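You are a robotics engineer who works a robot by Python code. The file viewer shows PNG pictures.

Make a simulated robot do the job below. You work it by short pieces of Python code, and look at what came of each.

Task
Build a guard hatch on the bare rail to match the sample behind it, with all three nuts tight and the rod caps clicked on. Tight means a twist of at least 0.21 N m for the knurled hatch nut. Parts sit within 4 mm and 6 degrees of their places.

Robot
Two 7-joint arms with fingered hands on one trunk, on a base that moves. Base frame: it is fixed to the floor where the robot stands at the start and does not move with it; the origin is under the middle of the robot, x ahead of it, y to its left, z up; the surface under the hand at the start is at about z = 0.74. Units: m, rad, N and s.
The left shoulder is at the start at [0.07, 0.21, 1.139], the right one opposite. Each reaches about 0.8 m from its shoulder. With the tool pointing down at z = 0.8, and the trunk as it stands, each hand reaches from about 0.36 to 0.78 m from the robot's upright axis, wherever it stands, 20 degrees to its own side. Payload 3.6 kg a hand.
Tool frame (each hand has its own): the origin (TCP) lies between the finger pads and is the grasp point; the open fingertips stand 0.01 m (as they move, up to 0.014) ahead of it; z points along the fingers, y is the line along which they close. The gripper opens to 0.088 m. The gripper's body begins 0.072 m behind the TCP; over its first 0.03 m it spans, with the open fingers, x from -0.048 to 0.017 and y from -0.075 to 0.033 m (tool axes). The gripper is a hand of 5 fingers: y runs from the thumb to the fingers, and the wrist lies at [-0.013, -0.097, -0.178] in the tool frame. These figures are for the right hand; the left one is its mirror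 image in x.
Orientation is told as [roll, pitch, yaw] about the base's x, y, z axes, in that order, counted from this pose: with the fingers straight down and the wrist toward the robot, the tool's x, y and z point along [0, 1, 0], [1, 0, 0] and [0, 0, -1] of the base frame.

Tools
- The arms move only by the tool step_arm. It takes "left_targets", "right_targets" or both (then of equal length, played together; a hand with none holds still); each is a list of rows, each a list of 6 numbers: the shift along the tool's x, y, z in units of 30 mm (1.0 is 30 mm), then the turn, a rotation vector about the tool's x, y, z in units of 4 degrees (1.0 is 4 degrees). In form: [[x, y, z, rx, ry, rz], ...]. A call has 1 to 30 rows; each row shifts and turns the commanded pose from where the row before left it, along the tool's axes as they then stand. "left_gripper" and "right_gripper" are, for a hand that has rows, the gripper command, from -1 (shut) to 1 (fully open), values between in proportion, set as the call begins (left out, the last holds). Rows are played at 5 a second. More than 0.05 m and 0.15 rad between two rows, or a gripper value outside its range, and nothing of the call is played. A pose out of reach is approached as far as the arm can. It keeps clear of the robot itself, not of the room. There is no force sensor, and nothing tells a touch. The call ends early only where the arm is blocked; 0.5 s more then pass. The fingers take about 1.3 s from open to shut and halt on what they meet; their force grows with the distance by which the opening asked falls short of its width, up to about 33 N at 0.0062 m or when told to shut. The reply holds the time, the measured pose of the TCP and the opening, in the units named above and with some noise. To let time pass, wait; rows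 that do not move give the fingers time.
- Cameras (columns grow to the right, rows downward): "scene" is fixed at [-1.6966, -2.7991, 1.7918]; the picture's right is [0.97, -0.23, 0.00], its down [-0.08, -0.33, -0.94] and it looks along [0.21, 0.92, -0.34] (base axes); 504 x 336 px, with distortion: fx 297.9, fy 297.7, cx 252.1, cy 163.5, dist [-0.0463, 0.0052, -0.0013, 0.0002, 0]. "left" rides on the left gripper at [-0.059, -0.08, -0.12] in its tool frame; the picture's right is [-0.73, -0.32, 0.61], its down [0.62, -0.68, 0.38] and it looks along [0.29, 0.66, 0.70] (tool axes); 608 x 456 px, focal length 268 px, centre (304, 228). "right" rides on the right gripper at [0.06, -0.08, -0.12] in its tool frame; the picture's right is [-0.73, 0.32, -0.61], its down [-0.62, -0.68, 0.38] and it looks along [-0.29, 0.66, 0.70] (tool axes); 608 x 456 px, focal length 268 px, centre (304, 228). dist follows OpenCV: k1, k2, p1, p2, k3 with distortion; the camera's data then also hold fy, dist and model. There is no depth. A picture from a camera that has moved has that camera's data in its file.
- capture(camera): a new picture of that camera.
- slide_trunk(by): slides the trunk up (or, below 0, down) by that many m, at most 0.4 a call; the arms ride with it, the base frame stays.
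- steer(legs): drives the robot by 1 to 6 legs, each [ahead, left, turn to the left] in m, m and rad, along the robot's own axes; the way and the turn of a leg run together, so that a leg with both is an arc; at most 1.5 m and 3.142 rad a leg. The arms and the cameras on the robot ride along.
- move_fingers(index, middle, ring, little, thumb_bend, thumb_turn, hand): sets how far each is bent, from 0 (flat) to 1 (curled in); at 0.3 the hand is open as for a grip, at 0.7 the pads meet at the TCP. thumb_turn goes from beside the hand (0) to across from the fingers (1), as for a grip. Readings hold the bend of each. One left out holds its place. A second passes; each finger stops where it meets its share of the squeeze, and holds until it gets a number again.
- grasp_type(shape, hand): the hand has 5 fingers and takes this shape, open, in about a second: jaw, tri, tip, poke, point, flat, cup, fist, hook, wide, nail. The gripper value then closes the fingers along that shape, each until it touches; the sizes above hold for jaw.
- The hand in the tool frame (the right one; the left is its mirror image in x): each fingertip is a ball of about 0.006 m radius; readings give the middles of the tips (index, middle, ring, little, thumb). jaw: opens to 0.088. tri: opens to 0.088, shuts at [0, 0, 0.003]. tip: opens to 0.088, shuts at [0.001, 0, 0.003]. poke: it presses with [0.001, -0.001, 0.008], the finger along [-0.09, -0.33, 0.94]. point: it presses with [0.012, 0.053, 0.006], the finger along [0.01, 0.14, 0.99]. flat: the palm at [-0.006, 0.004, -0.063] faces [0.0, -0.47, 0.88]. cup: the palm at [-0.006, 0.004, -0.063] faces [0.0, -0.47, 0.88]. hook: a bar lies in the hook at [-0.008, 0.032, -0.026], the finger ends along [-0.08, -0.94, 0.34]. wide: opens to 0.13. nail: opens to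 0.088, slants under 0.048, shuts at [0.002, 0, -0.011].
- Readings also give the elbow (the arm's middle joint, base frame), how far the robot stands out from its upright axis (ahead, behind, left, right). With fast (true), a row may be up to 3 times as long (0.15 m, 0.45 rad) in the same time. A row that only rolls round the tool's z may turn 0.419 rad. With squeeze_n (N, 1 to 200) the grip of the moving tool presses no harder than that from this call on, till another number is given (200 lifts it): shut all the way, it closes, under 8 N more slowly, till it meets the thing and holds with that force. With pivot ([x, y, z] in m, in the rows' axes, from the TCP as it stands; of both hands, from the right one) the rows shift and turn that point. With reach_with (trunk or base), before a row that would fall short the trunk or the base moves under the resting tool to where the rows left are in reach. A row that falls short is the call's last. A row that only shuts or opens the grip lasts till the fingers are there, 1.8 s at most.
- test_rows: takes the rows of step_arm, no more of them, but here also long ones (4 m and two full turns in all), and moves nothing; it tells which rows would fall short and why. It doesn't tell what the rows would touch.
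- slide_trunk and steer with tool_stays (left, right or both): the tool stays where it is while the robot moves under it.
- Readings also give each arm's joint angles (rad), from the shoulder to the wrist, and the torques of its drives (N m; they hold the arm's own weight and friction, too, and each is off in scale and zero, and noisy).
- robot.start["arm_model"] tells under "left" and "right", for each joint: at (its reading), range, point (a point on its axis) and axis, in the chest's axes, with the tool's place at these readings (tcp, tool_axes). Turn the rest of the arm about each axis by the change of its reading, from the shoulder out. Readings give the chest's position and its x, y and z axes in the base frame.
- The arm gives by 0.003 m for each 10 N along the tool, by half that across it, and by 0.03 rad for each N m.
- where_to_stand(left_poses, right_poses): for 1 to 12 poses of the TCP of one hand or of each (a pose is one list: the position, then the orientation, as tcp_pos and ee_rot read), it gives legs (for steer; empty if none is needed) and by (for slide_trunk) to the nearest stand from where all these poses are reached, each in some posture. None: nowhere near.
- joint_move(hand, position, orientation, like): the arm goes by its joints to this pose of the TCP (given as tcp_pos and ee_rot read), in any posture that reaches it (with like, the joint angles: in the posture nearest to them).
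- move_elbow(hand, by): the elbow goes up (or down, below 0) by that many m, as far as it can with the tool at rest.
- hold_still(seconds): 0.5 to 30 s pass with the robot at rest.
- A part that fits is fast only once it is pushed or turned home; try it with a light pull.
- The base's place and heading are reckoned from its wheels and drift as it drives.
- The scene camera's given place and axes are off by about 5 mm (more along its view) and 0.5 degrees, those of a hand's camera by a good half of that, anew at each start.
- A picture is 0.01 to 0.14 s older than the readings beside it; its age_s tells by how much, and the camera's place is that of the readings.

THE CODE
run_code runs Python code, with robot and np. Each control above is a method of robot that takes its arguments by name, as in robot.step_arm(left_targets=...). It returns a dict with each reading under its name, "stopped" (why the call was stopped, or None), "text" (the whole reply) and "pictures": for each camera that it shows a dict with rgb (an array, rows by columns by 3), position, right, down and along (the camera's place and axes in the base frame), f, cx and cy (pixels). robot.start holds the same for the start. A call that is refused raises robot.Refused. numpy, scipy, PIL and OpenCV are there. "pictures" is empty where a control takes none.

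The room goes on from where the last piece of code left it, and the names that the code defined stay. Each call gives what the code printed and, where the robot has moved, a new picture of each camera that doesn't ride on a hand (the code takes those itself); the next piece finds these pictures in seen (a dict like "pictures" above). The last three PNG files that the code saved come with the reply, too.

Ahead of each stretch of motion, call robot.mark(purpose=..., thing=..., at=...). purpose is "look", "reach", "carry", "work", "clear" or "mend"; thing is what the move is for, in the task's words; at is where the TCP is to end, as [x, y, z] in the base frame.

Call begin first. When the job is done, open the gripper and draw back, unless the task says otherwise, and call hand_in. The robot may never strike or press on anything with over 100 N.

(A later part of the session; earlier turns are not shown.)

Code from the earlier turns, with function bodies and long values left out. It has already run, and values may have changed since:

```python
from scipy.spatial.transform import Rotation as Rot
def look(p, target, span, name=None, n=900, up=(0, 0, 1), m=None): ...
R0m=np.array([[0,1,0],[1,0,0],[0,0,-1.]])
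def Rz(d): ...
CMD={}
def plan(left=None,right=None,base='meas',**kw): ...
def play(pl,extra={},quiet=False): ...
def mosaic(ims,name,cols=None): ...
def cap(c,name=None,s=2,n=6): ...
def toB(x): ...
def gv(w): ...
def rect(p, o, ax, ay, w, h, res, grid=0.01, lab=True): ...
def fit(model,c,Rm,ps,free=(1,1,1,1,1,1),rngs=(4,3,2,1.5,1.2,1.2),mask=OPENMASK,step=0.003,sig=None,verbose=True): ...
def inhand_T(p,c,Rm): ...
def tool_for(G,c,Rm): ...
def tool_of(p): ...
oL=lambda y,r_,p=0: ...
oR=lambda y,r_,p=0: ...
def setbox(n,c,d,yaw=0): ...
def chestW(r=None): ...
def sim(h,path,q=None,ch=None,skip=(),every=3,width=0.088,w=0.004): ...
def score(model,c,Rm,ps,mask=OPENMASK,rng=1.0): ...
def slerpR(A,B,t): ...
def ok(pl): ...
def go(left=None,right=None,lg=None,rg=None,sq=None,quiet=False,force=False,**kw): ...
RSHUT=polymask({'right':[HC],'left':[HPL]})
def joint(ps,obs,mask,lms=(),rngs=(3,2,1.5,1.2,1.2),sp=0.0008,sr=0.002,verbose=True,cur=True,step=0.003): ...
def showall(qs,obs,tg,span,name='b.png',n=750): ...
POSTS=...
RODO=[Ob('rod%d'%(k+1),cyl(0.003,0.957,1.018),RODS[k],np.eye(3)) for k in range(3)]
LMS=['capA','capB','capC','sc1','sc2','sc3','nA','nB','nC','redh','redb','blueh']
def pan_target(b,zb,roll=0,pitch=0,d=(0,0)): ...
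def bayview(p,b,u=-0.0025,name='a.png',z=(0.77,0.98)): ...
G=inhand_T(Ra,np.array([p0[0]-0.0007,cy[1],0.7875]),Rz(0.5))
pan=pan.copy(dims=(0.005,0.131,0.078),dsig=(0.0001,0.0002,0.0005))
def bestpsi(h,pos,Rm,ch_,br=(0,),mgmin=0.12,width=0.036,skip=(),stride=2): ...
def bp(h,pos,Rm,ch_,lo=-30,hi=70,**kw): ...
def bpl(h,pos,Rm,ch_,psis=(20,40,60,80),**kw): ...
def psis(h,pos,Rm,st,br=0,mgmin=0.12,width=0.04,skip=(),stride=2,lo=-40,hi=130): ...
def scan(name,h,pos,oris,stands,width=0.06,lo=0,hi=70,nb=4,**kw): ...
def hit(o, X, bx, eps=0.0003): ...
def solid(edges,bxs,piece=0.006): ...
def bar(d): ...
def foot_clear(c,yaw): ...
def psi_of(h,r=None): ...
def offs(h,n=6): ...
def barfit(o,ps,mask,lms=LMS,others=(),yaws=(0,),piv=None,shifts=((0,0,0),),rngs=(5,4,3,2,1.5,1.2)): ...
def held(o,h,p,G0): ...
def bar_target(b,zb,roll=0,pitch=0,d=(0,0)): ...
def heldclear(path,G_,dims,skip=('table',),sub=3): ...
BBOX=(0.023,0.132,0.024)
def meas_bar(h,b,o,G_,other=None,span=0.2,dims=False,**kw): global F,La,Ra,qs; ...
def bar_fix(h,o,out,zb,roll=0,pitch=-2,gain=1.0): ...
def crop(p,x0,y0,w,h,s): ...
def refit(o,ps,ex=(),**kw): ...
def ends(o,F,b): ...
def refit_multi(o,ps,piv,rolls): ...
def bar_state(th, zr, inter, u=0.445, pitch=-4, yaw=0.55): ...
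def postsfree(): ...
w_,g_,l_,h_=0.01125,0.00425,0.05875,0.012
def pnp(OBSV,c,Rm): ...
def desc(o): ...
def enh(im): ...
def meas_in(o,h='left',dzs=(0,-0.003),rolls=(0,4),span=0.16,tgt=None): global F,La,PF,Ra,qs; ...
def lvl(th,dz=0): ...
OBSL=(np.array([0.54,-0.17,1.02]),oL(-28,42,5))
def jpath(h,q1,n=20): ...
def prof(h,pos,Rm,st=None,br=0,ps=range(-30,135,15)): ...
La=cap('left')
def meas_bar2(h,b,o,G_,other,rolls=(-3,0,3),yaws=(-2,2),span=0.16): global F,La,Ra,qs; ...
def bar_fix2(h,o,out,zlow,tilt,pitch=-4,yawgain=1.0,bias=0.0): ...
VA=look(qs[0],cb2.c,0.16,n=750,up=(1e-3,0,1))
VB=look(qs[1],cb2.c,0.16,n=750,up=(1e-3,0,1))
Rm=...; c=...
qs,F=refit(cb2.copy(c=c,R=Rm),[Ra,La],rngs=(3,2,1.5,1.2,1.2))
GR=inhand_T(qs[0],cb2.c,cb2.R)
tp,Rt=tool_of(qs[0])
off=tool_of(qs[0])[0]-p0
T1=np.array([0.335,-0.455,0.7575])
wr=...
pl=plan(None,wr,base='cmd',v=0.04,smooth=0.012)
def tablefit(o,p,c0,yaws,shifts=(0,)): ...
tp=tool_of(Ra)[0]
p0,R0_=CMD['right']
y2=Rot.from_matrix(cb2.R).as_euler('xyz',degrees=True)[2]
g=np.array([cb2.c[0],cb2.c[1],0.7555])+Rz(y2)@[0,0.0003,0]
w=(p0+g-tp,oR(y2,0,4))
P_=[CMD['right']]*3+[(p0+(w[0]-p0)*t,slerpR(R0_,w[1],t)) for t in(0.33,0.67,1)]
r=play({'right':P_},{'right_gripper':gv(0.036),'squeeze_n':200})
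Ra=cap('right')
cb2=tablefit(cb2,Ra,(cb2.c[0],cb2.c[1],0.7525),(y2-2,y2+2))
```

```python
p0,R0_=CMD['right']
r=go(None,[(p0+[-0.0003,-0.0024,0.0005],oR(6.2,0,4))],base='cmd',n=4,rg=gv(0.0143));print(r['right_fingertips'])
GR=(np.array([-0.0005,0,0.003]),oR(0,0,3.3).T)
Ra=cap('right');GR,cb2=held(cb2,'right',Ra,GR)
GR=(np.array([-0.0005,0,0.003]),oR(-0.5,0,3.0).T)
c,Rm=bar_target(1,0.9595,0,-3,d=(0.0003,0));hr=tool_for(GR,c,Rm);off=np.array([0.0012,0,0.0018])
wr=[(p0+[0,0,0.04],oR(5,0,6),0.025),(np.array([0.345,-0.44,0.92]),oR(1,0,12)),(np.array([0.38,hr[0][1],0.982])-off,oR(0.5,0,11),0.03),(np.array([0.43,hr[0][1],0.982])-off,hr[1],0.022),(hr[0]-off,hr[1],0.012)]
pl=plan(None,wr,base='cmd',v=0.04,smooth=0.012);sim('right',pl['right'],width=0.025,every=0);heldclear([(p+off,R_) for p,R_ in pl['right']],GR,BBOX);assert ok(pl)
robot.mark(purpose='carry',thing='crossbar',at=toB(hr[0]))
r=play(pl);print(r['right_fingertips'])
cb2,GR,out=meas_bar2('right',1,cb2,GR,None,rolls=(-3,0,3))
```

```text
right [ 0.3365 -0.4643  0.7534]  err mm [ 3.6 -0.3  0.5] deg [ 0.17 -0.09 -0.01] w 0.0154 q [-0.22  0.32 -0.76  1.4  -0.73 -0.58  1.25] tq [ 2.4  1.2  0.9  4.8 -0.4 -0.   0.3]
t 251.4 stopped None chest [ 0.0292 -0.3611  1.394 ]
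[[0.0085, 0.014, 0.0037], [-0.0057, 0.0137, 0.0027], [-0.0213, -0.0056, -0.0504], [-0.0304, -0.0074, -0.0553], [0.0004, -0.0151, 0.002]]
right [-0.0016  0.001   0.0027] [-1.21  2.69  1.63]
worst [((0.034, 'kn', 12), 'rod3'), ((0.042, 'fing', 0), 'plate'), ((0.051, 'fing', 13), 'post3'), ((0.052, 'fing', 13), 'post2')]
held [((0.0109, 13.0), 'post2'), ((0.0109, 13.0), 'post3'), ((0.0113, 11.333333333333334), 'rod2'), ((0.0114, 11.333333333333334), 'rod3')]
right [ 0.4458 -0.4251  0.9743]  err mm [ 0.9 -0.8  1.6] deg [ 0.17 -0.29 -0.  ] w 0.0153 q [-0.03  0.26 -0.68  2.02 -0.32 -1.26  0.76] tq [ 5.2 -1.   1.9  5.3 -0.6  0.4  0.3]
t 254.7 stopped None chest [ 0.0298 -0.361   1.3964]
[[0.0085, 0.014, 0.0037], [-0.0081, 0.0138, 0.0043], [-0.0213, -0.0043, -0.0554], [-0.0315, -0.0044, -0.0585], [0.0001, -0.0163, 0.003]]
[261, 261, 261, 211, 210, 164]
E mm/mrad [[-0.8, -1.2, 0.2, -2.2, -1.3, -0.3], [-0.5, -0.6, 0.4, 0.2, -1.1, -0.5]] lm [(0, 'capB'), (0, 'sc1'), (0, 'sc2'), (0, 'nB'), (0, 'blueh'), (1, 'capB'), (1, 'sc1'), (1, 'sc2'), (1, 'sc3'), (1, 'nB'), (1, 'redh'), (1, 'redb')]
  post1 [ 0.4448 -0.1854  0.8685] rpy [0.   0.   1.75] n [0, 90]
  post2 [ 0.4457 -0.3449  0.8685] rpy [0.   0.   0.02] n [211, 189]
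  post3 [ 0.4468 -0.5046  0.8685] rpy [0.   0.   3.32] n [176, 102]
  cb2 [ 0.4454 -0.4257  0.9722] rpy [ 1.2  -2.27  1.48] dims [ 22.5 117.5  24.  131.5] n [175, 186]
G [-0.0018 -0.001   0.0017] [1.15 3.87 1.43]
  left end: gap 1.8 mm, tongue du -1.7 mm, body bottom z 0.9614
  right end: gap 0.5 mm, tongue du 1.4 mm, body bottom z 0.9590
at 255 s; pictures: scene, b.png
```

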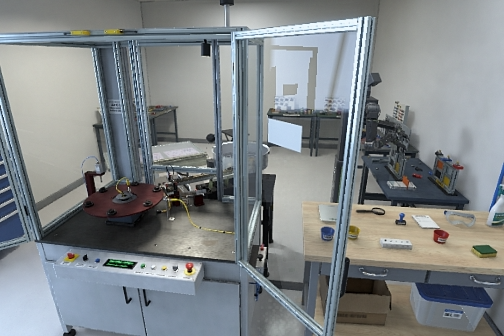

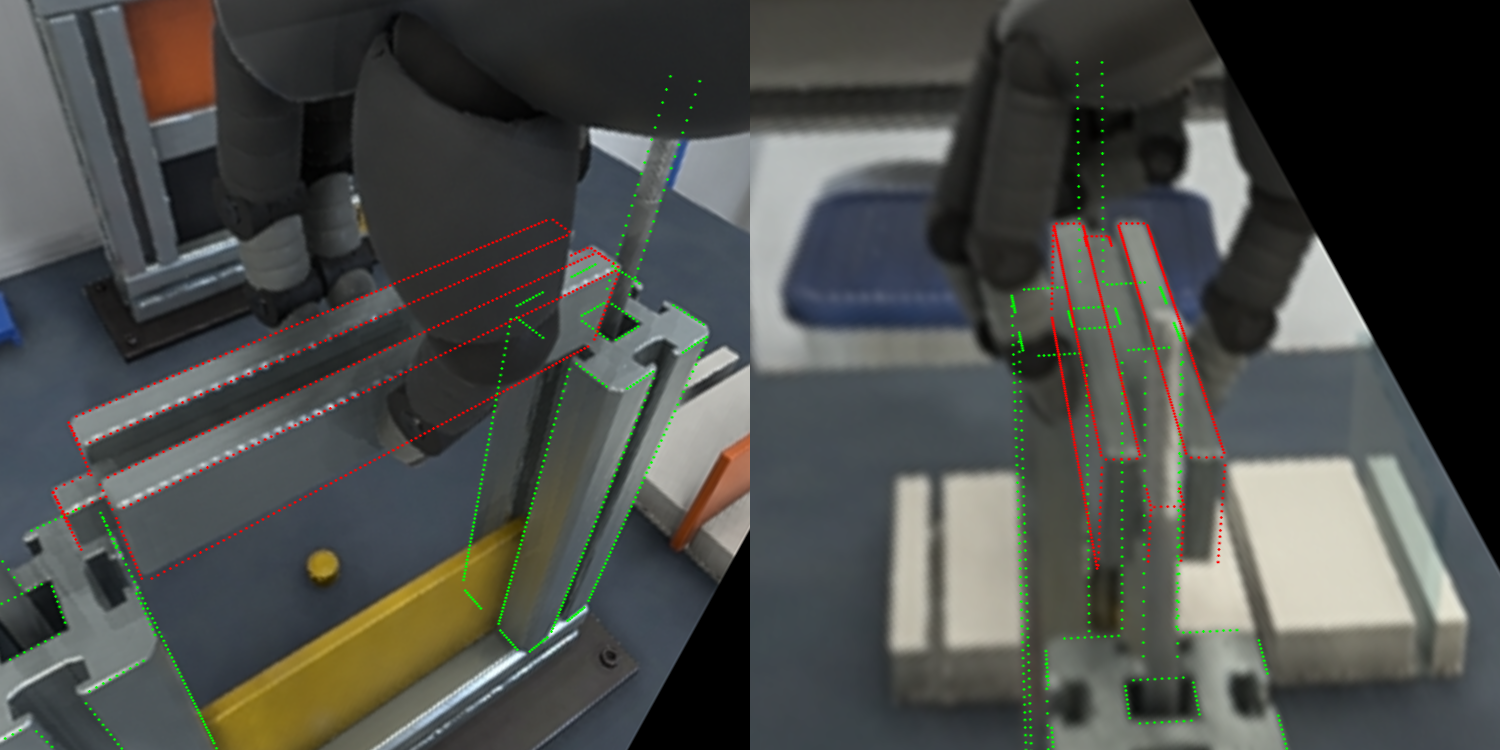

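```python
w1=bar_fix2('right',cb2,out,0.952,2.8,pitch=-2.5,bias=0.0009);w2=bar_fix2('right',cb2,out,0.9452,2.8,pitch=-2.5,bias=0.0009)
r=play({'right':[CMD['right'],w1,((w1[0]+w2[0])/2,w2[1]),w2]})
cb2,GR,out=meas_bar2('right',1,cb2,GR,None,rolls=(-3,0,3))
```

```text
step mm [ 0.2  1.2 -5.3] [ 1.61 -0.2  -1.36]
step mm [  0.2   1.2 -12.1] [ 1.61 -0.2  -1.36]
right [ 0.4462 -0.4233  0.9618]  err mm [ 1.1 -0.1  1.2] deg [ 0.13 -0.26 -0.14] w 0.0157 q [-0.05  0.25 -0.67  1.98 -0.34 -1.21  0.8 ] tq [ 5.  -0.8  1.8  5.4 -0.5  0.4  0.2]
t 255.9 stopped None chest [ 0.0297 -0.361   1.3964]
[234, 234, 233, 227, 226, 179]
E mm/mrad [[-0.4, -0.8, 0.3, -1.6, -0.0, -0.3], [-0.5, -0.6, 0.5, 0.1, -1.0, -1.1]] lm [(0, 'capB'), (0, 'sc1'), (0, 'sc2'), (0, 'nB'), (0, 'blueh'), (1, 'capB'), (1, 'sc1'), (1, 'sc2'), (1, 'sc3'), (1, 'nB'), (1, 'redh'), (1, 'redb')]
  post1 [ 0.4448 -0.1854  0.8685] rpy [0.   0.   1.76] n [0, 91]
  post2 [ 0.4457 -0.3449  0.8685] rpy [0.   0.   0.06] n [210, 179]
  post3 [ 0.4468 -0.5047  0.8685] rpy [0.   0.   3.37] n [180, 90]
  cb2 [ 0.4453 -0.4245  0.9597] rpy [ 2.59 -3.34  0.97] dims [ 22.5 117.5  24.  131.5] n [172, 176]
G [-0.0018 -0.0015  0.0018] [1.13 3.1  2.51]
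  left end: gap 0.4 mm, tongue du -1.3 mm, body bottom z 0.9503
  right end: gap 2.1 mm, tongue du 1.1 mm, body bottom z 0.9450
at 256 s; pictures: scene, b.png
```

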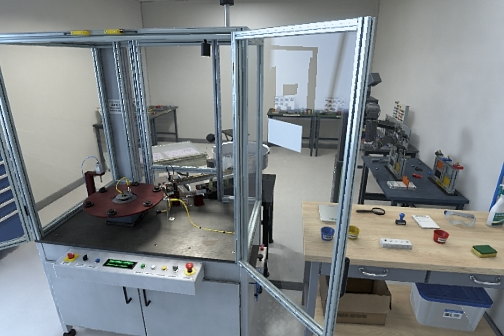

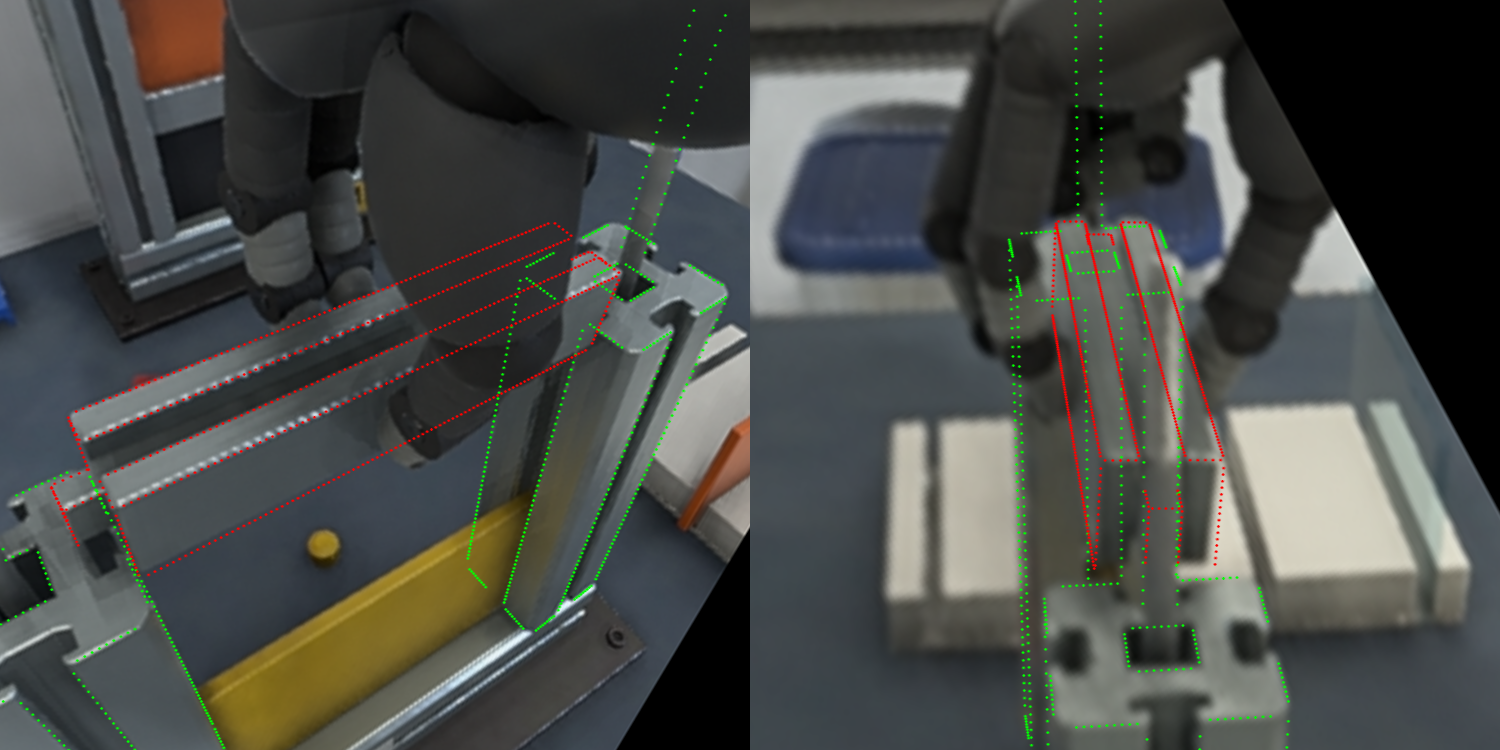

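```python
w1=bar_fix2('right',cb2,out,0.9452,2.6,pitch=-2.5,bias=-0.0009,yawgain=0.9);w2=bar_fix2('right',cb2,out,0.9442,0.3,pitch=-2.5,bias=-0.0009,yawgain=0.9)
r=play({'right':[CMD['right'],w1,w1,((w1[0]+w2[0])/2,slerpR(w1[1],w2[1],0.5)),w2]})
cb2,GR,out=meas_bar2('right',1,cb2,GR,None,rolls=(-3,0,3))
```

```text
step mm [ 0.3 -1.8  0.2] [ 0.01  0.84 -0.97]
step mm [ 0.3 -1.2 -3.2] [-2.29  0.82 -1.09]
right [ 0.4469 -0.4249  0.9581]  err mm [ 1.5 -0.4  0.7] deg [ 0.21 -0.36  0.01] w 0.0156 q [-0.04  0.23 -0.68  1.96 -0.37 -1.25  0.8 ] tq [ 5.3 -0.8  1.8  5.3 -0.7  0.2  0.2]
t 257.4 stopped None chest [ 0.0297 -0.361   1.3964]
[226, 226, 226, 194, 183, 122]
E mm/mrad [[-0.5, -1.8, -0.2, -3.6, -0.1, -1.8], [-0.3, -0.6, 0.6, -0.3, -1.7, -0.3]] lm [(0, 'capB'), (0, 'sc1'), (0, 'sc2'), (0, 'nB'), (0, 'blueh'), (1, 'capB'), (1, 'sc1'), (1, 'sc2'), (1, 'sc3'), (1, 'nB'), (1, 'redh'), (1, 'redb')]
  post1 [ 0.4448 -0.1853  0.8685] rpy [0.   0.   1.77] n [0, 90]
  post2 [ 0.4456 -0.3449  0.8685] rpy [ 0.    0.   -0.15] n [205, 176]
  post3 [ 0.4469 -0.5054  0.8685] rpy [0.  0.  3.3] n [181, 109]
  cb2 [ 0.4462 -0.4254  0.9572] rpy [ 0.75 -2.66 -0.89] dims [ 22.5 117.5  24.  131.5] n [178, 180]
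G [-0.0017 -0.0012  0.0013] [1.48 2.93 1.49]
  left end: gap 1.6 mm, tongue du 1.9 mm, body bottom z 0.9460
  right end: gap 1.5 mm, tongue du -0.4 mm, body bottom z 0.9444
at 257 s; pictures: scene, b.png
```

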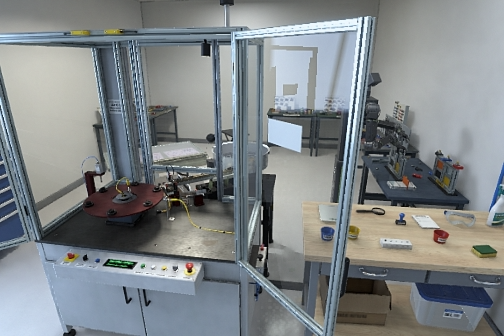

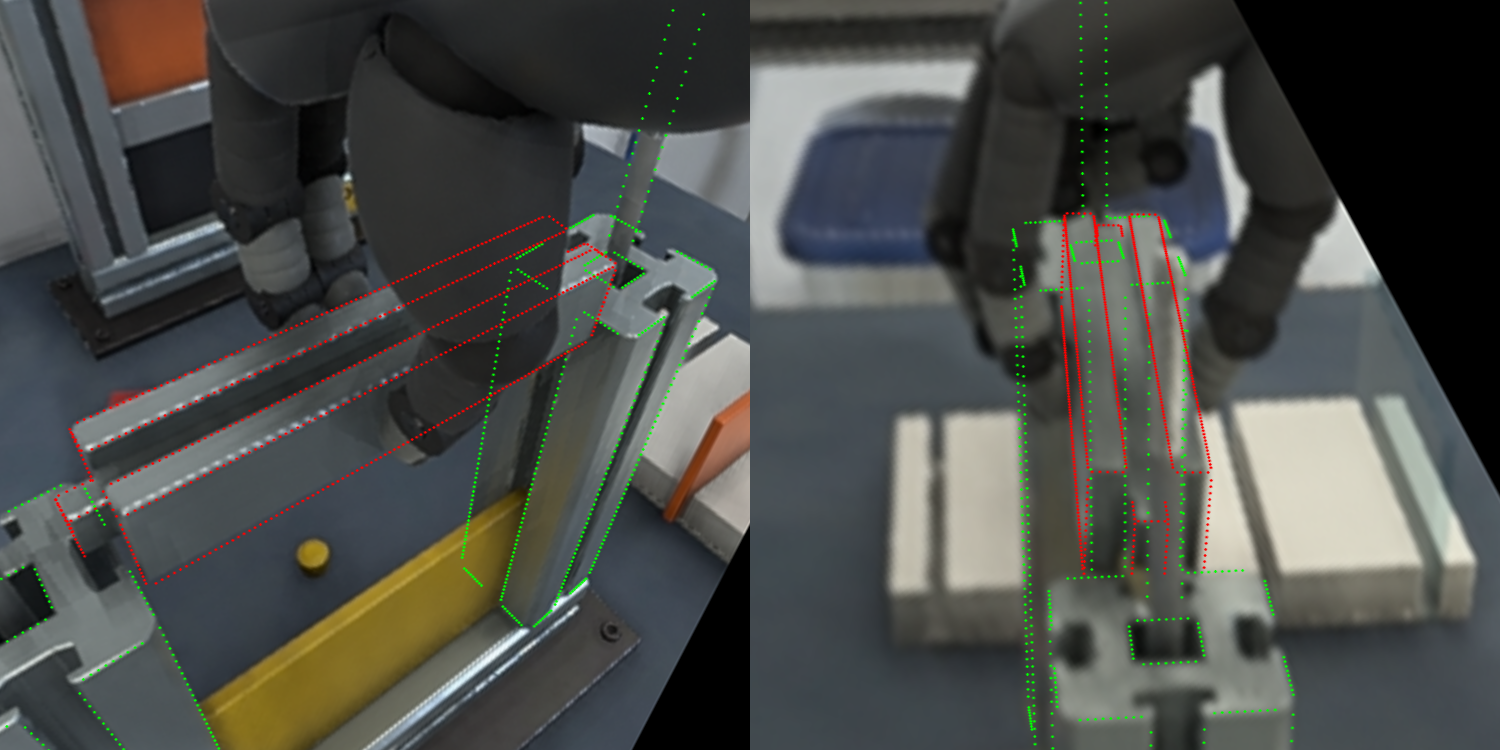

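```python
w1=bar_fix2('right',cb2,out,0.9450,0.3,pitch=-2.5,bias=0.0003,yawgain=0.8);w2=bar_fix2('right',cb2,out,0.9360,0.0,pitch=-2.5,bias=0.0003,yawgain=0.8)
r=play({'right':[CMD['right'],w1]+[(w1[0]+(w2[0]-w1[0])*t,slerpR(w1[1],w2[1],t)) for t in(0.1,0.4,0.7,1)]})
cb2,GR,out=meas_bar2('right',1,cb2,GR,None,rolls=(-6,-3,0,3,6))
```

```text
step mm [-0.7  0.5  0.1] [-0.45  0.17  0.8 ]
step mm [-0.7  0.5 -9.2] [-0.75  0.17  0.79]
right [ 0.4466 -0.4227  0.9495]  err mm [2.  1.2 1.3] deg [ 0.38 -0.47 -0.18] w 0.016 q [-0.04  0.23 -0.69  1.94 -0.38 -1.23  0.8 ] tq [ 5.4 -0.1  1.8  5.4 -0.6  0.3  0.3]
t 259.0 stopped None chest [ 0.0297 -0.3609  1.3964]
[240, 240, 236, 215, 215, 205, 198, 187, 166, 163]
E mm/mrad [[0.0, -0.2, 0.1, -4.4, -0.1, -0.6], [-0.4, -0.7, 0.4, -0.1, -1.2, -0.4]] lm [(0, 'capB'), (0, 'sc1'), (0, 'sc2'), (0, 'nB'), (0, 'blueh'), (1, 'capB'), (1, 'sc1'), (1, 'sc2'), (1, 'sc3'), (1, 'nB'), (1, 'redh'), (1, 'redb')]
  post1 [ 0.4447 -0.1854  0.8685] rpy [0.   0.   1.75] n [0, 90]
  post2 [ 0.4457 -0.3449  0.8685] rpy [ 0.    0.   -0.02] n [207, 183]
  post3 [ 0.4469 -0.5053  0.8685] rpy [0.   0.   3.09] n [188, 91]
  cb2 [ 0.4451 -0.4235  0.9481] rpy [-0.96 -1.58 -0.38] dims [ 22.5 117.5  24.  131.5] n [159, 162]
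G [-0.0005 -0.0013  0.0011] [0.31 3.95 1.49]
  left end: gap 0.1 mm, tongue du 0.1 mm, body bottom z 0.9352
  right end: gap 2.9 mm, tongue du -1.2 mm, body bottom z 0.9371
at 259 s; pictures: scene, b.png
```

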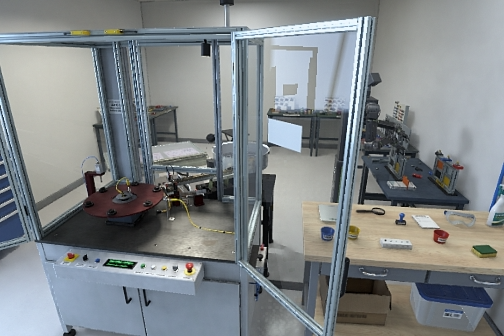

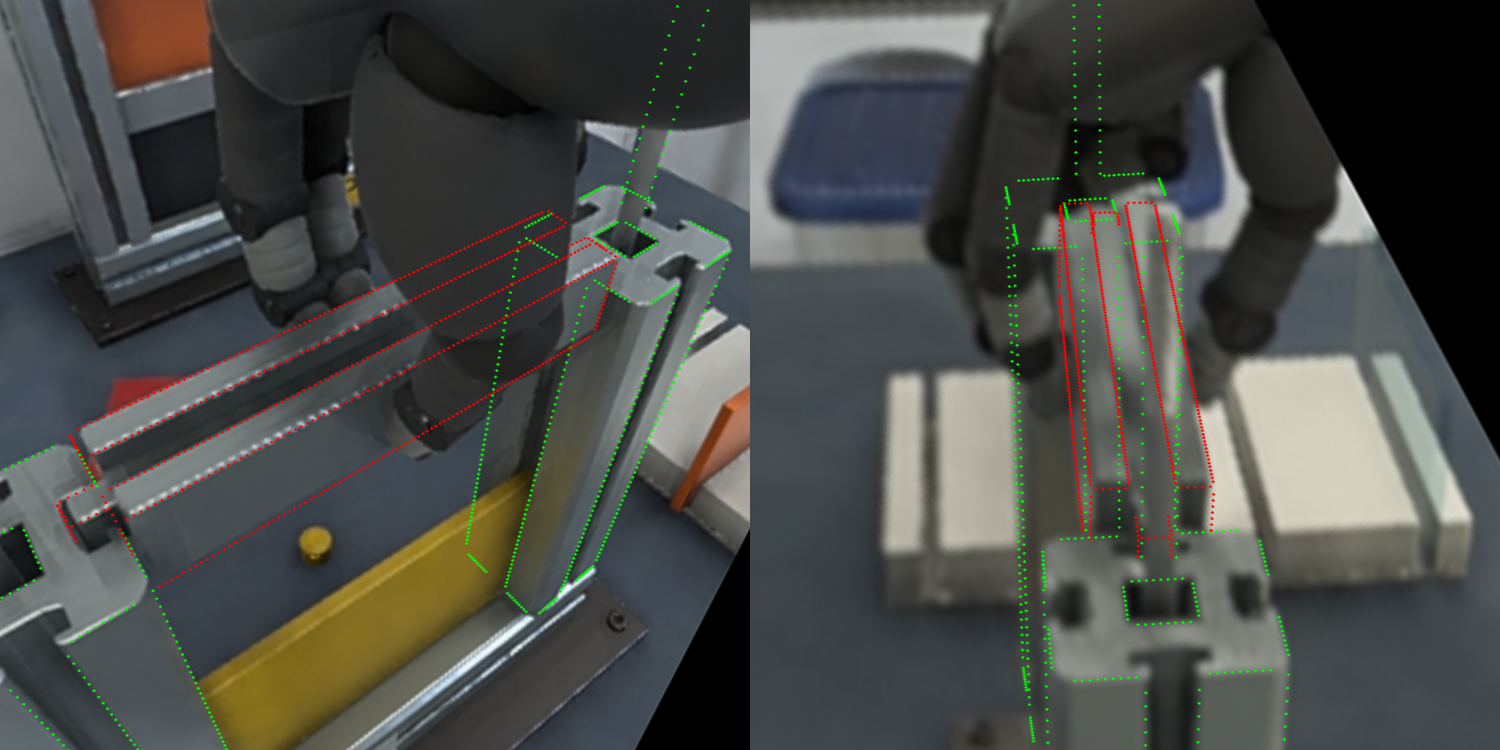

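```python
p0,R0_=CMD['right']
w=(p0+[0.0003,-0.0005,-0.072],Rot.from_euler('xy',[0.6,0.8],degrees=True).as_matrix()@R0_)
pl=plan(None,[w],base='cmd',v=0.011);sim('right',pl['right'],width=0.025,every=0,skip=('pan_y',));assert ok(pl)
robot.mark(purpose='carry',thing='crossbar',at=toB([0.446,-0.424,0.871]))
r=play(pl)
Ra=cap('right');La=cap('left');GR2,o=held(cb2,'right',Ra,GR);desc(o)
mosaic([enh(look(Ra,o.c,0.16,n=750,up=(1e-3,0,1))['rgb']),enh(look(La,o.c,0.16,n=750,up=(1e-3,0,1))['rgb'])],'a.png');showall([Ra],[o],o.c,0.16,'b.png')
```

```text
worst [((0.015, 'kn', 8), 'post3'), ((0.032, 'kn', 3), 'rod3'), ((0.04, 'palm', 9), 'post2'), ((0.057, 'palm', 0), 'rod2')]
right [ 0.447  -0.4245  0.878 ]  err mm [ 2.1 -0.1  1.8] deg [ 0.1  -0.54 -0.24] w 0.016 q [-0.04  0.21 -0.7   1.68 -0.43 -1.01  0.91] tq [ 5.6  0.1  2.   5.  -0.6  0.1  0.2]
t 261.5 stopped None chest [ 0.0313 -0.3603  1.3956]
right [-0.0009 -0.0009  0.0026] [0.44 2.47 1.25]
[ 0.4463 -0.4254  0.8754] [-2.5 -0.4 -0.5]
 tongue tip top/bot [[0.4466, -0.3597, 0.8809], [0.4472, -0.3598, 0.8689]] body corners [[0.4351, -0.3665, 0.8864], [0.4575, -0.3667, 0.8874], [0.4361, -0.3667, 0.8624], [0.4586, -0.3669, 0.8634]]
 tongue tip top/bot [[0.4454, -0.4911, 0.8818], [0.4459, -0.4912, 0.8698]] body corners [[0.434, -0.484, 0.8873], [0.4564, -0.4842, 0.8883], [0.435, -0.4842, 0.8633], [0.4575, -0.4844, 0.8643]]
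at 261 s; pictures: scene, a.png, b.png
```

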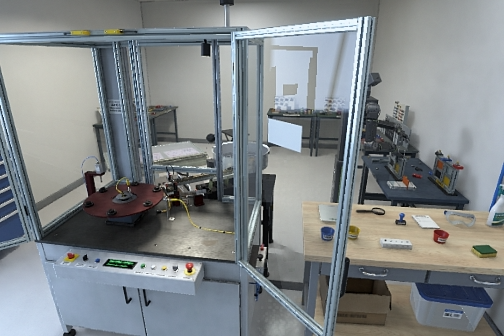

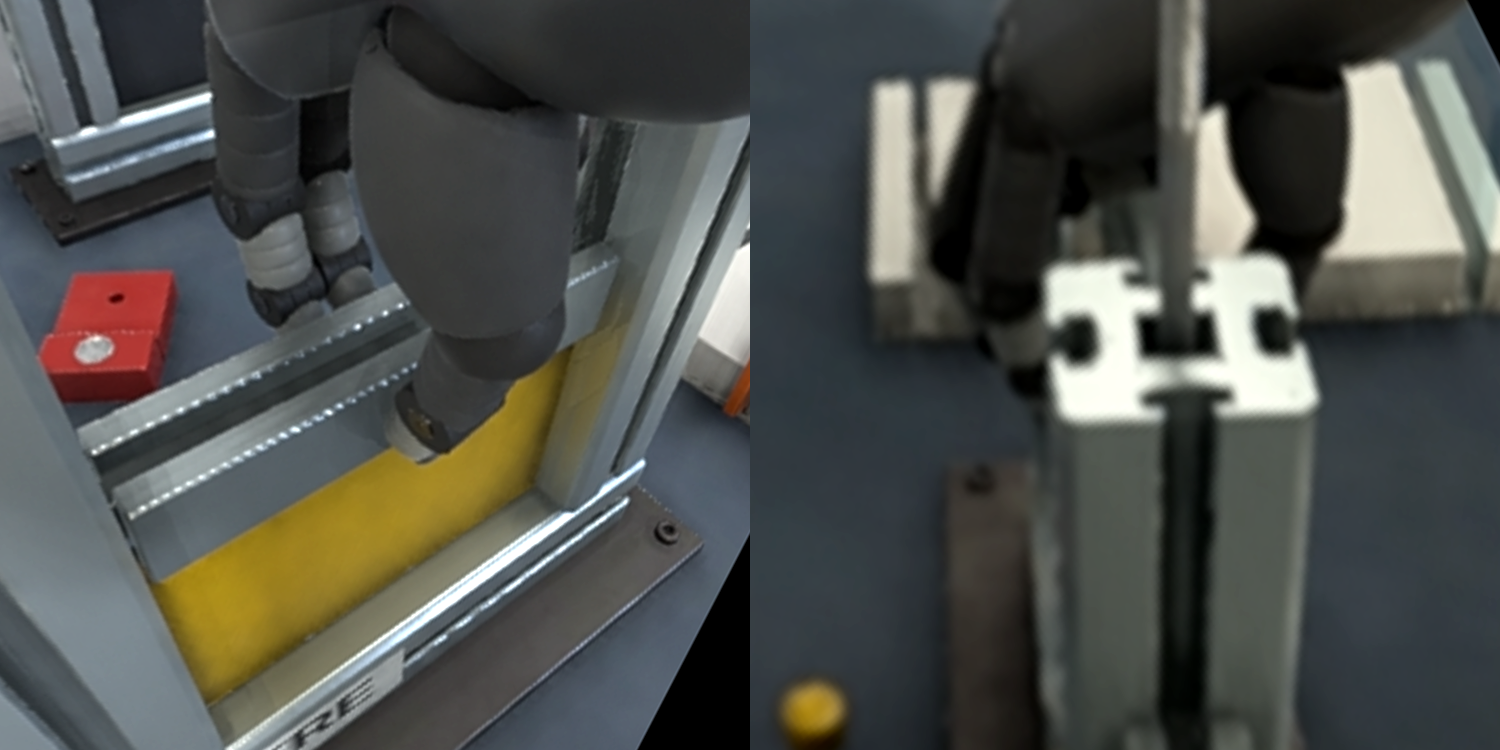

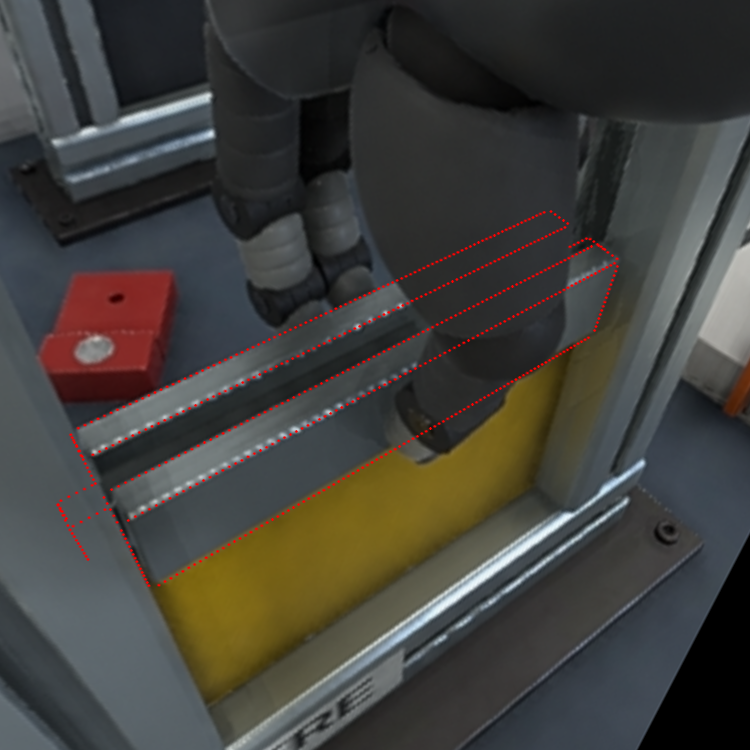

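```python
p0,R0_=CMD['right']
w=(p0+[-0.0003,0,-0.0092],Rot.from_euler('y',1.5,degrees=True).as_matrix()@R0_)
r=go(None,[w],base='cmd',n=4,ease=False)
Ra=cap('right');GR2,o=held(cb2,'right',Ra,GR2);desc(o);showall([Ra],[o],o.c,0.16,'b.png')
q_,F_=joint([Ra],POSTS+[o],RSHUT,LMS,rngs=(3,2,1.5,1.2))
```

```text
right [ 0.4467 -0.4251  0.8697]  err mm [ 2.1 -0.7  2.7] deg [ 0.09 -0.56 -0.23] w 0.0148 q [-0.02  0.2  -0.69  1.65 -0.4  -1.    0.9 ] tq [ 5.3 -0.8  1.7  4.6 -0.4 -0.   0.2]
t 262.9 stopped None chest [ 0.0311 -0.3604  1.3956]
right [-0.0006 -0.0005  0.0026] [-0.55  2.1   0.55]
[ 0.4464 -0.4258  0.867 ] [-1.4 -1.4 -1.2]
 tongue tip top/bot [[0.4476, -0.36, 0.8714], [0.4479, -0.3602, 0.8594]] body corners [[0.4361, -0.3665, 0.8773], [0.4586, -0.367, 0.8779], [0.4367, -0.3671, 0.8533], [0.4591, -0.3676, 0.8539]]
 tongue tip top/bot [[0.4448, -0.4913, 0.8746], [0.4451, -0.4916, 0.8626]] body corners [[0.4336, -0.484, 0.8801], [0.456, -0.4844, 0.8807], [0.4341, -0.4845, 0.8561], [0.4566, -0.485, 0.8567]]
E mm/mrad [[-1.4, -1.0, 0.6, -3.0, -2.9, -1.3]] lm [(0, 'redh'), (0, 'redb')]
  post1 [ 0.4445 -0.185   0.8685] rpy [0.   0.   0.18] n [0]
  post2 [ 0.4451 -0.3449  0.8685] rpy [ 0.    0.   -0.61] n [163]
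  post3 [ 0.4468 -0.5056  0.8685] rpy [0.   0.   2.47] n [93]
  cb2 [ 0.4469 -0.4259  0.8653] rpy [-0.52 -1.17 -0.56] dims [ 22.5 117.5  24.  131.5] n [171]
at 263 s; pictures: scene, b.png
```

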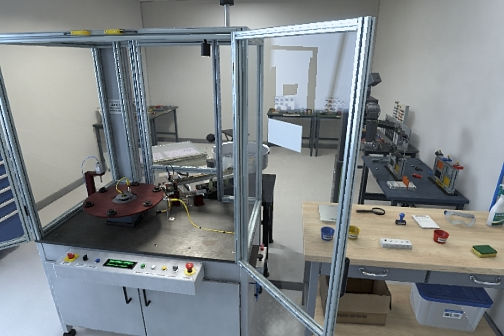

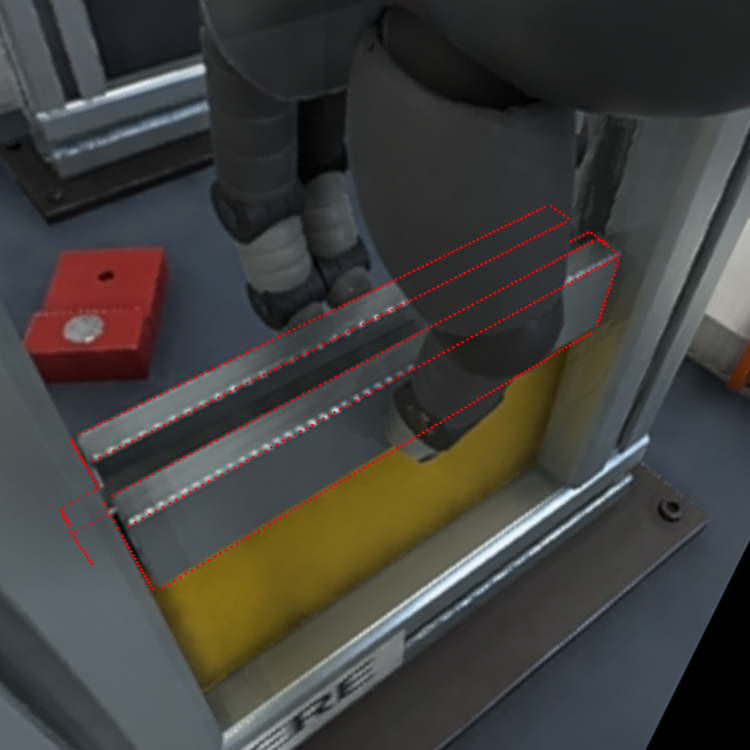

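```python
setbox('cb_r',(0.4461,-0.4249,0.8685),(0.023,0.118,0.024))
for nm,pos in(('R hover',(0.446,-0.422,1.031)),('R low',(0.446,-0.422,0.9405)),('L hover',(0.445,-0.262,1.031)),('L low',(0.445,-0.262,0.9405)),('rack o',(0.436,-0.672,0.8145)),('rack c',(0.318,-0.672,0.8145)),('over',(0.505,-0.52,1.05)),('front',(0.37,-0.52,1.03))):
    for oo in((0.6,0,5),(0.6,8,5),(0.6,0,12)):
        print(nm,oo,end=': ');prof('right',pos,oR(*oo))
print(pan,G[0],Rot.from_matrix(R0m@G[1]).as_euler('xyz',degrees=True))
```

```text
R hover (0.6, 0, 5): -30:0.01 -15:0.10 0:0.01 15:-0.06 30:-0.10 45:-0.13 60:-0.12 75:-0.10 90:-0.06 105:0.02 120:0.11
R hover (0.6, 8, 5): -30:-0.00 -15:0.14 0:0.09 15:0.05 30:0.04 45:0.03 60:0.04 75:0.07 90:0.10 105:0.15 120:0.16
R hover (0.6, 0, 12): -30:0.05 -15:0.27 0:0.16 15:0.06 30:0.00 45:-0.06 60:-0.11 75:-0.12 90:-0.12 105:-0.09 120:-0.03
R low (0.6, 0, 5): -30:0.07 -15:0.28 0:0.31 15:0.24 30:0.19 45:0.13 60:0.10 75:0.09 90:0.10 105:0.12 120:0.11
R low (0.6, 8, 5): -30:0.06 -15:0.28 0:0.41 15:0.36 30:0.33 45:0.30 60:0.27 75:0.25 90:0.25 105:0.25 120:0.11
R low (0.6, 0, 12): -30:0.11 -15:0.32 0:0.45 15:0.34 30:0.27 45:0.18 60:0.11 75:0.05 90:0.03 105:0.02 120:0.04
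L hover (0.6, 0, 5): -30:-0.08 -15:0.04 0:-0.09 15:-0.18 30:-0.24 45:-0.27 60:-0.26 75:-0.21 90:-0.14 105:-0.03 120:0.11
L hover (0.6, 8, 5): -30:-0.05 -15:0.12 0:0.01 15:-0.08 30:-0.12 45:-0.14 60:-0.14 75:-0.09 90:-0.04 105:0.06 120:0.18
L hover (0.6, 0, 12): -30:-0.03 -15:0.13 0:0.01 15:-0.12 30:-0.19 45:-0.25 60:-0.28 75:-0.26 90:-0.21 105:-0.13 120:-0.00
L low (0.6, 0, 5): -30:-0.01 -15:0.14 0:0.17 15:0.07 30:0.02 45:-0.03 60:-0.04 75:-0.01 90:0.02 105:0.10 120:0.15
L low (0.6, 8, 5): -30:0.02 -15:0.18 0:0.28 15:0.19 30:0.14 45:0.10 60:0.09 75:0.10 90:0.13 105:0.18 120:0.14
L low (0.6, 0, 12): -30:0.03 -15:0.17 0:0.24 15:0.12 30:0.05 45:-0.02 60:-0.06 75:-0.07 90:-0.05 105:0.01 120:0.09
rack o (0.6, 0, 5): -30:0.05 -15:0.18 0:0.33 15:0.50 30:0.63 45:0.81 60:0.96 75:1.01 90:0.98 105:0.92 120:0.83
rack o (0.6, 8, 5): -30:0.10 -15:0.20 0:0.34 15:0.50 30:0.62 45:0.80 60:0.95 75:1.03 90:1.11 105:1.11 120:0.70
rack o (0.6, 0, 12): -30:0.04 -15:0.16 0:0.30 15:0.47 30:0.60 45:0.78 60:0.91 75:1.00 90:1.02 105:0.90 120:0.75
rack c (0.6, 0, 5): -30:-0.13 -15:-0.05 0:0.07 15:0.23 30:0.36 45:0.56 60:0.55 75:0.56 90:0.60 105:0.73 120:0.82
rack c (0.6, 8, 5): -30:-0.06 -15:-0.01 0:0.09 15:0.23 30:0.36 45:0.54 60:0.56 75:0.56 90:0.58 105:0.68 120:0.88
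rack c (0.6, 0, 12): -30:-0.12 -15:-0.07 0:0.03 15:0.17 30:0.30 45:0.48 60:0.53 75:0.52 90:0.55 105:0.65 120:0.83
over (0.6, 0, 5): -30:-0.07 -15:0.04 0:0.02 15:0.01 30:0.02 45:0.05 60:0.10 75:0.16 90:0.22 105:0.30 120:0.18
over (0.6, 8, 5): -30:-0.07 -15:0.02 0:0.04 15:0.07 30:0.11 45:0.17 60:0.25 75:0.33 90:0.39 105:0.40 120:0.17
over (0.6, 0, 12): -30:-0.07 -15:0.17 0:0.19 15:0.17 30:0.16 45:0.16 60:0.17 75:0.19 90:0.21 105:0.24 120:0.16
front (0.6, 0, 5): -30:-0.01 -15:0.05 0:0.05 15:0.05 30:0.05 45:0.05 60:0.03 75:0.01 90:-0.00 105:-0.01 120:-0.00
front (0.6, 8, 5): -30:-0.09 -15:0.06 0:0.06 15:0.06 30:0.06 45:0.06 60:0.06 75:0.06 90:0.06 105:0.06 120:0.01
front (0.6, 0, 12): -30:0.02 -15:0.05 0:0.05 15:0.05 30:0.05 45:0.05 60:0.05 75:0.01 90:-0.04 105:-0.10 120:-0.15
panel [ 0.4467 -0.2654  0.9822] rpy [0.33 0.98 0.69] dims [  5. 131.  78.] [-0.0039 -0.0062  0.0275] [-0.4946  6.2798 -0.1723]
at 263 s; pictures: none, as the robot has not moved
```

```python
for st in((-0.04,-0.36,1.395),(-0.08,-0.36,1.395),(-0.08,-0.30,1.395),(-0.12,-0.33,1.395)):
    print(st)
    for nm,pos in(('R hover',(0.446,-0.422,1.031)),('L hover',(0.445,-0.262,1.031)),('rack o',(0.436,-0.672,0.8145)),('rack c',(0.318,-0.672,0.8145)),('over',(0.505,-0.52,1.05))):
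        print('  ',nm,end=': ');prof('right',pos,oR(0.6,0,5),st)
    print('   rail hover L',end=': ');prof('left',(0.446,-0.345,1.06),oL(0.6,0,5),st)
    print('   rail pick L',end=': ');prof('left',(0.487,-0.034,0.765),oL(-90,0,5),(st[0],st[1],1.25))
    print('   obs L',end=': ');prof('left',OBSL[0],OBSL[1],st)
```

```text
(-0.04, -0.36, 1.395)
   R hover: -30:-0.07 -15:0.13 0:0.06 15:0.01 30:-0.01 45:-0.02 60:0.01 75:0.06 90:0.11 105:0.20 120:0.25
   L hover: -30:-0.18 -15:-0.01 0:0.03 15:-0.05 30:-0.08 45:-0.10 60:-0.08 75:-0.03 90:0.03 105:0.14 120:0.27
   rack o: -30:0.17 -15:0.28 0:0.42 15:0.57 30:0.69 45:0.85 60:0.99 75:1.04 90:1.04 105:1.01 120:0.68
   rack c: -30:-0.02 -15:0.10 0:0.25 15:0.42 30:0.56 45:0.75 60:0.78 75:0.86 90:0.94 105:0.90 120:0.79
   over: -30:-0.05 -15:0.09 0:0.07 15:0.07 30:0.09 45:0.13 60:0.19 75:0.27 90:0.34 105:0.45 120:0.26
   rail hover L: -30:-0.12 -15:0.04 0:-0.06 15:-0.13 30:-0.16 45:-0.16 60:-0.13 75:-0.07 90:-0.00 105:0.11 120:0.24
   rail pick L: out
   obs L: -30:-0.23 -15:-0.16 0:-0.06 15:0.05 30:0.14 45:0.27 60:0.39 75:0.50 90:0.40 105:0.04 120:-0.22
(-0.08, -0.36, 1.395)
   R hover: -30:-0.09 -15:0.12 0:0.10 15:0.06 30:0.04 45:0.05 60:0.08 75:0.14 90:0.20 105:0.29 120:0.28
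   L hover: -30:-0.21 -15:-0.05 0:0.10 15:0.04 30:0.01 45:-0.00 60:0.02 75:0.07 90:0.13 105:0.23 120:0.28
   rack o: -30:0.23 -15:0.34 0:0.46 15:0.60 30:0.70 45:0.84 60:0.96 75:1.03 90:1.03 105:1.01 120:0.65
   rack c: -30:0.04 -15:0.17 0:0.32 15:0.49 30:0.62 45:0.81 60:0.94 75:1.00 90:0.98 105:0.91 120:0.83
   over: -30:-0.03 -15:0.14 0:0.12 15:0.12 30:0.14 45:0.19 60:0.25 75:0.34 90:0.42 105:0.53 120:0.30
   rail hover L: -30:-0.15 -15:0.06 0:-0.01 15:-0.06 30:-0.08 45:-0.08 60:-0.05 75:0.02 90:0.09 105:0.20 120:0.33
   rail pick L: out
   obs L: -30:-0.01 -15:0.02 0:0.07 15:0.13 30:0.17 45:0.23 60:0.29 75:0.34 90:0.29 105:-0.01 120:-0.24
(-0.08, -0.3, 1.395)
   R hover: -30:-0.07 -15:0.15 0:0.11 15:0.09 30:0.09 45:0.11 60:0.16 75:0.22 90:0.28 105:0.37 120:0.26
   L hover: -30:-0.15 -15:0.03 0:0.09 15:0.03 30:-0.00 45:-0.01 60:0.01 75:0.07 90:0.13 105:0.23 120:0.32
   rack o: -30:0.35 -15:0.43 0:0.54 15:0.65 30:0.74 45:0.86 60:0.89 75:0.89 90:0.89 105:0.89 120:0.74
   rack c: -30:0.15 -15:0.24 0:0.36 15:0.50 30:0.62 45:0.79 60:0.92 75:0.97 90:1.06 105:1.12 120:0.92
   over: -30:0.03 -15:0.12 0:0.12 15:0.14 30:0.18 45:0.24 60:0.33 75:0.43 90:0.51 105:0.62 120:0.29
   rail hover L: -30:-0.19 -15:-0.01 0:-0.00 15:-0.07 30:-0.10 45:-0.10 60:-0.07 75:-0.01 90:0.06 105:0.18 120:0.31
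   rail pick L: out
   obs L: -30:-0.01 -15:0.04 0:0.11 15:0.19 30:0.26 45:0.35 60:0.44 75:0.52 90:0.32 105:-0.02 120:-0.19
(-0.12, -0.33, 1.395)
   R hover: -30:-0.08 -15:0.12 0:0.15 15:0.13 30:0.13 45:0.15 60:0.19 75:0.26 90:0.32 105:0.42 120:0.31
   L hover: -30:-0.20 -15:-0.04 0:0.12 15:0.12 30:0.09 45:0.09 60:0.12 75:0.17 90:0.23 105:0.33 120:0.35
   rack o: -30:0.38 -15:0.46 0:0.55 15:0.64 30:0.72 45:0.72 60:0.72 75:0.72 90:0.72 105:0.72 120:0.70
   rack c: -30:0.15 -15:0.26 0:0.39 15:0.55 30:0.67 45:0.84 60:1.00 75:1.08 90:1.08 105:1.05 120:0.85
   over: -30:0.04 -15:0.20 0:0.19 15:0.20 30:0.23 45:0.28 60:0.36 75:0.45 90:0.53 105:0.65 120:0.34
   rail hover L: -30:-0.18 -15:0.00 0:0.06 15:0.01 30:-0.01 45:-0.00 60:0.03 75:0.10 90:0.17 105:0.28 120:0.36
   rail pick L: out
   obs L: out
at 263 s; pictures: none, as the robot has not moved
```

```python
setbox('rack',(0.378,-0.675,0.75),(0.15,0.134,0.02));setbox('pan_o',(0.436,-0.675,0.7875),(0.006,0.131,0.079));setbox('pan_c',(0.318,-0.675,0.7875),(0.006,0.131,0.079))
p0,R0_=CMD['right'];off=np.array([0.0015,0,0.0015])
HC0=np.array([0.318,-0.672,0.856])
wr=[(p0+[0,0.001,0.035],oR(0,0,5),0.018),((0.40,-0.424,0.925),oR(0,0,8),0.03),((0.345,-0.45,0.925),oR(0,0,6)),((0.32,-0.60,0.90),oR(0,0,2)),(HC0-off,oR(0,0,0))]
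pl=plan(None,wr,base='cmd',v=0.04,smooth=0.012);pl['right']=[pl['right'][0]]*2+pl['right'];sim('right',pl['right'],width=0.036,every=4,skip=('cb_r','pan_y'));assert ok(pl)
robot.mark(purpose='reach',thing='clear panel',at=toB([0.318,-0.672,0.8145]))
r=play(pl,{'right_gripper':gv(0.034)});print(psi_of('right'))
Ra=cap('right','a.png');La=cap('left')
qL,FL=joint([La],postsfree()+RODO,RSHUT,LMS)
im1=rect(qL[0],(0,-0.4848,0),(1,0,0),(0,0,1),(0.42,0.47),(0.85,0.955),0.00015)
mosaic([im1,enh(look(La,(0.318,-0.675,0.79),0.2,n=700,up=(1e-3,0,1))['rgb'])],'b.png')
```

```text
0 [ 0.445 -0.424  0.867] q [-0.03  0.21 -0.69  1.65 -0.39 -1.01  0.89] err 0.000 elbow [ 0.11 -0.61  1.09] (0.015, 'post3', 'kn')
4 [ 0.445 -0.424  0.889] q [-0.04  0.23 -0.69  1.73 -0.38 -1.04  0.87] err 0.000 elbow [ 0.11 -0.62  1.09] (0.016, 'post3', 'kn')
8 [ 0.35  -0.451  0.924] q [-0.33  0.39 -0.7   2.1  -0.51 -1.08  0.92] err 0.000 elbow [ 0.03 -0.67  1.11] (0.053, 'post3', 'fing')
12 [ 0.321 -0.598  0.899] q [-0.53  0.8  -0.45  2.11 -0.25 -0.8   1.06] err 0.000 elbow [ 0.01 -0.78  1.19] (0.068, 'pan_c', 'thumb')
15 [ 0.316 -0.672  0.854] q [-0.54  0.91 -0.41  1.88 -0.18 -0.55  1.12] err 0.000 elbow [ 0.02 -0.8   1.21] (0.026, 'pan_c', 'fing')
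worst [((0.015, 'kn', 0), 'post3'), ((0.026, 'fing', 15), 'pan_c'), ((0.032, 'kn', 0), 'rod3'), ((0.039, 'palm', 0), 'post2')]
right [ 0.3181 -0.6726  0.8551]  err mm [ 1.6 -0.6  0.6] deg [ 0.27 -0.27  0.01] w 0.0321 q [-0.54  0.9  -0.4   1.88 -0.18 -0.55  1.11] tq [ 1.   7.2  3.6  3.1 -0.3  0.   0.2]
t 267.5 stopped None chest [ 0.028  -0.3629  1.3955]
(0, 96, 0.63)
E mm/mrad [[0.3, -0.5, 0.4, 0.6, -0.4, 0.6]] lm [(0, 'capB'), (0, 'sc1'), (0, 'sc2'), (0, 'sc3'), (0, 'nB'), (0, 'redh'), (0, 'redb')]
  post1 [ 0.445  -0.185   0.8685] rpy [-0.41  0.16  1.82] n [92]
  post2 [ 0.4468 -0.3452  0.8685] rpy [-1.1  -0.68  0.98] n [208]
  post3 [ 0.4468 -0.5055  0.8685] rpy [-1.61  0.26  2.94] n [177]
at 267 s; pictures: scene, a.png, b.png
```

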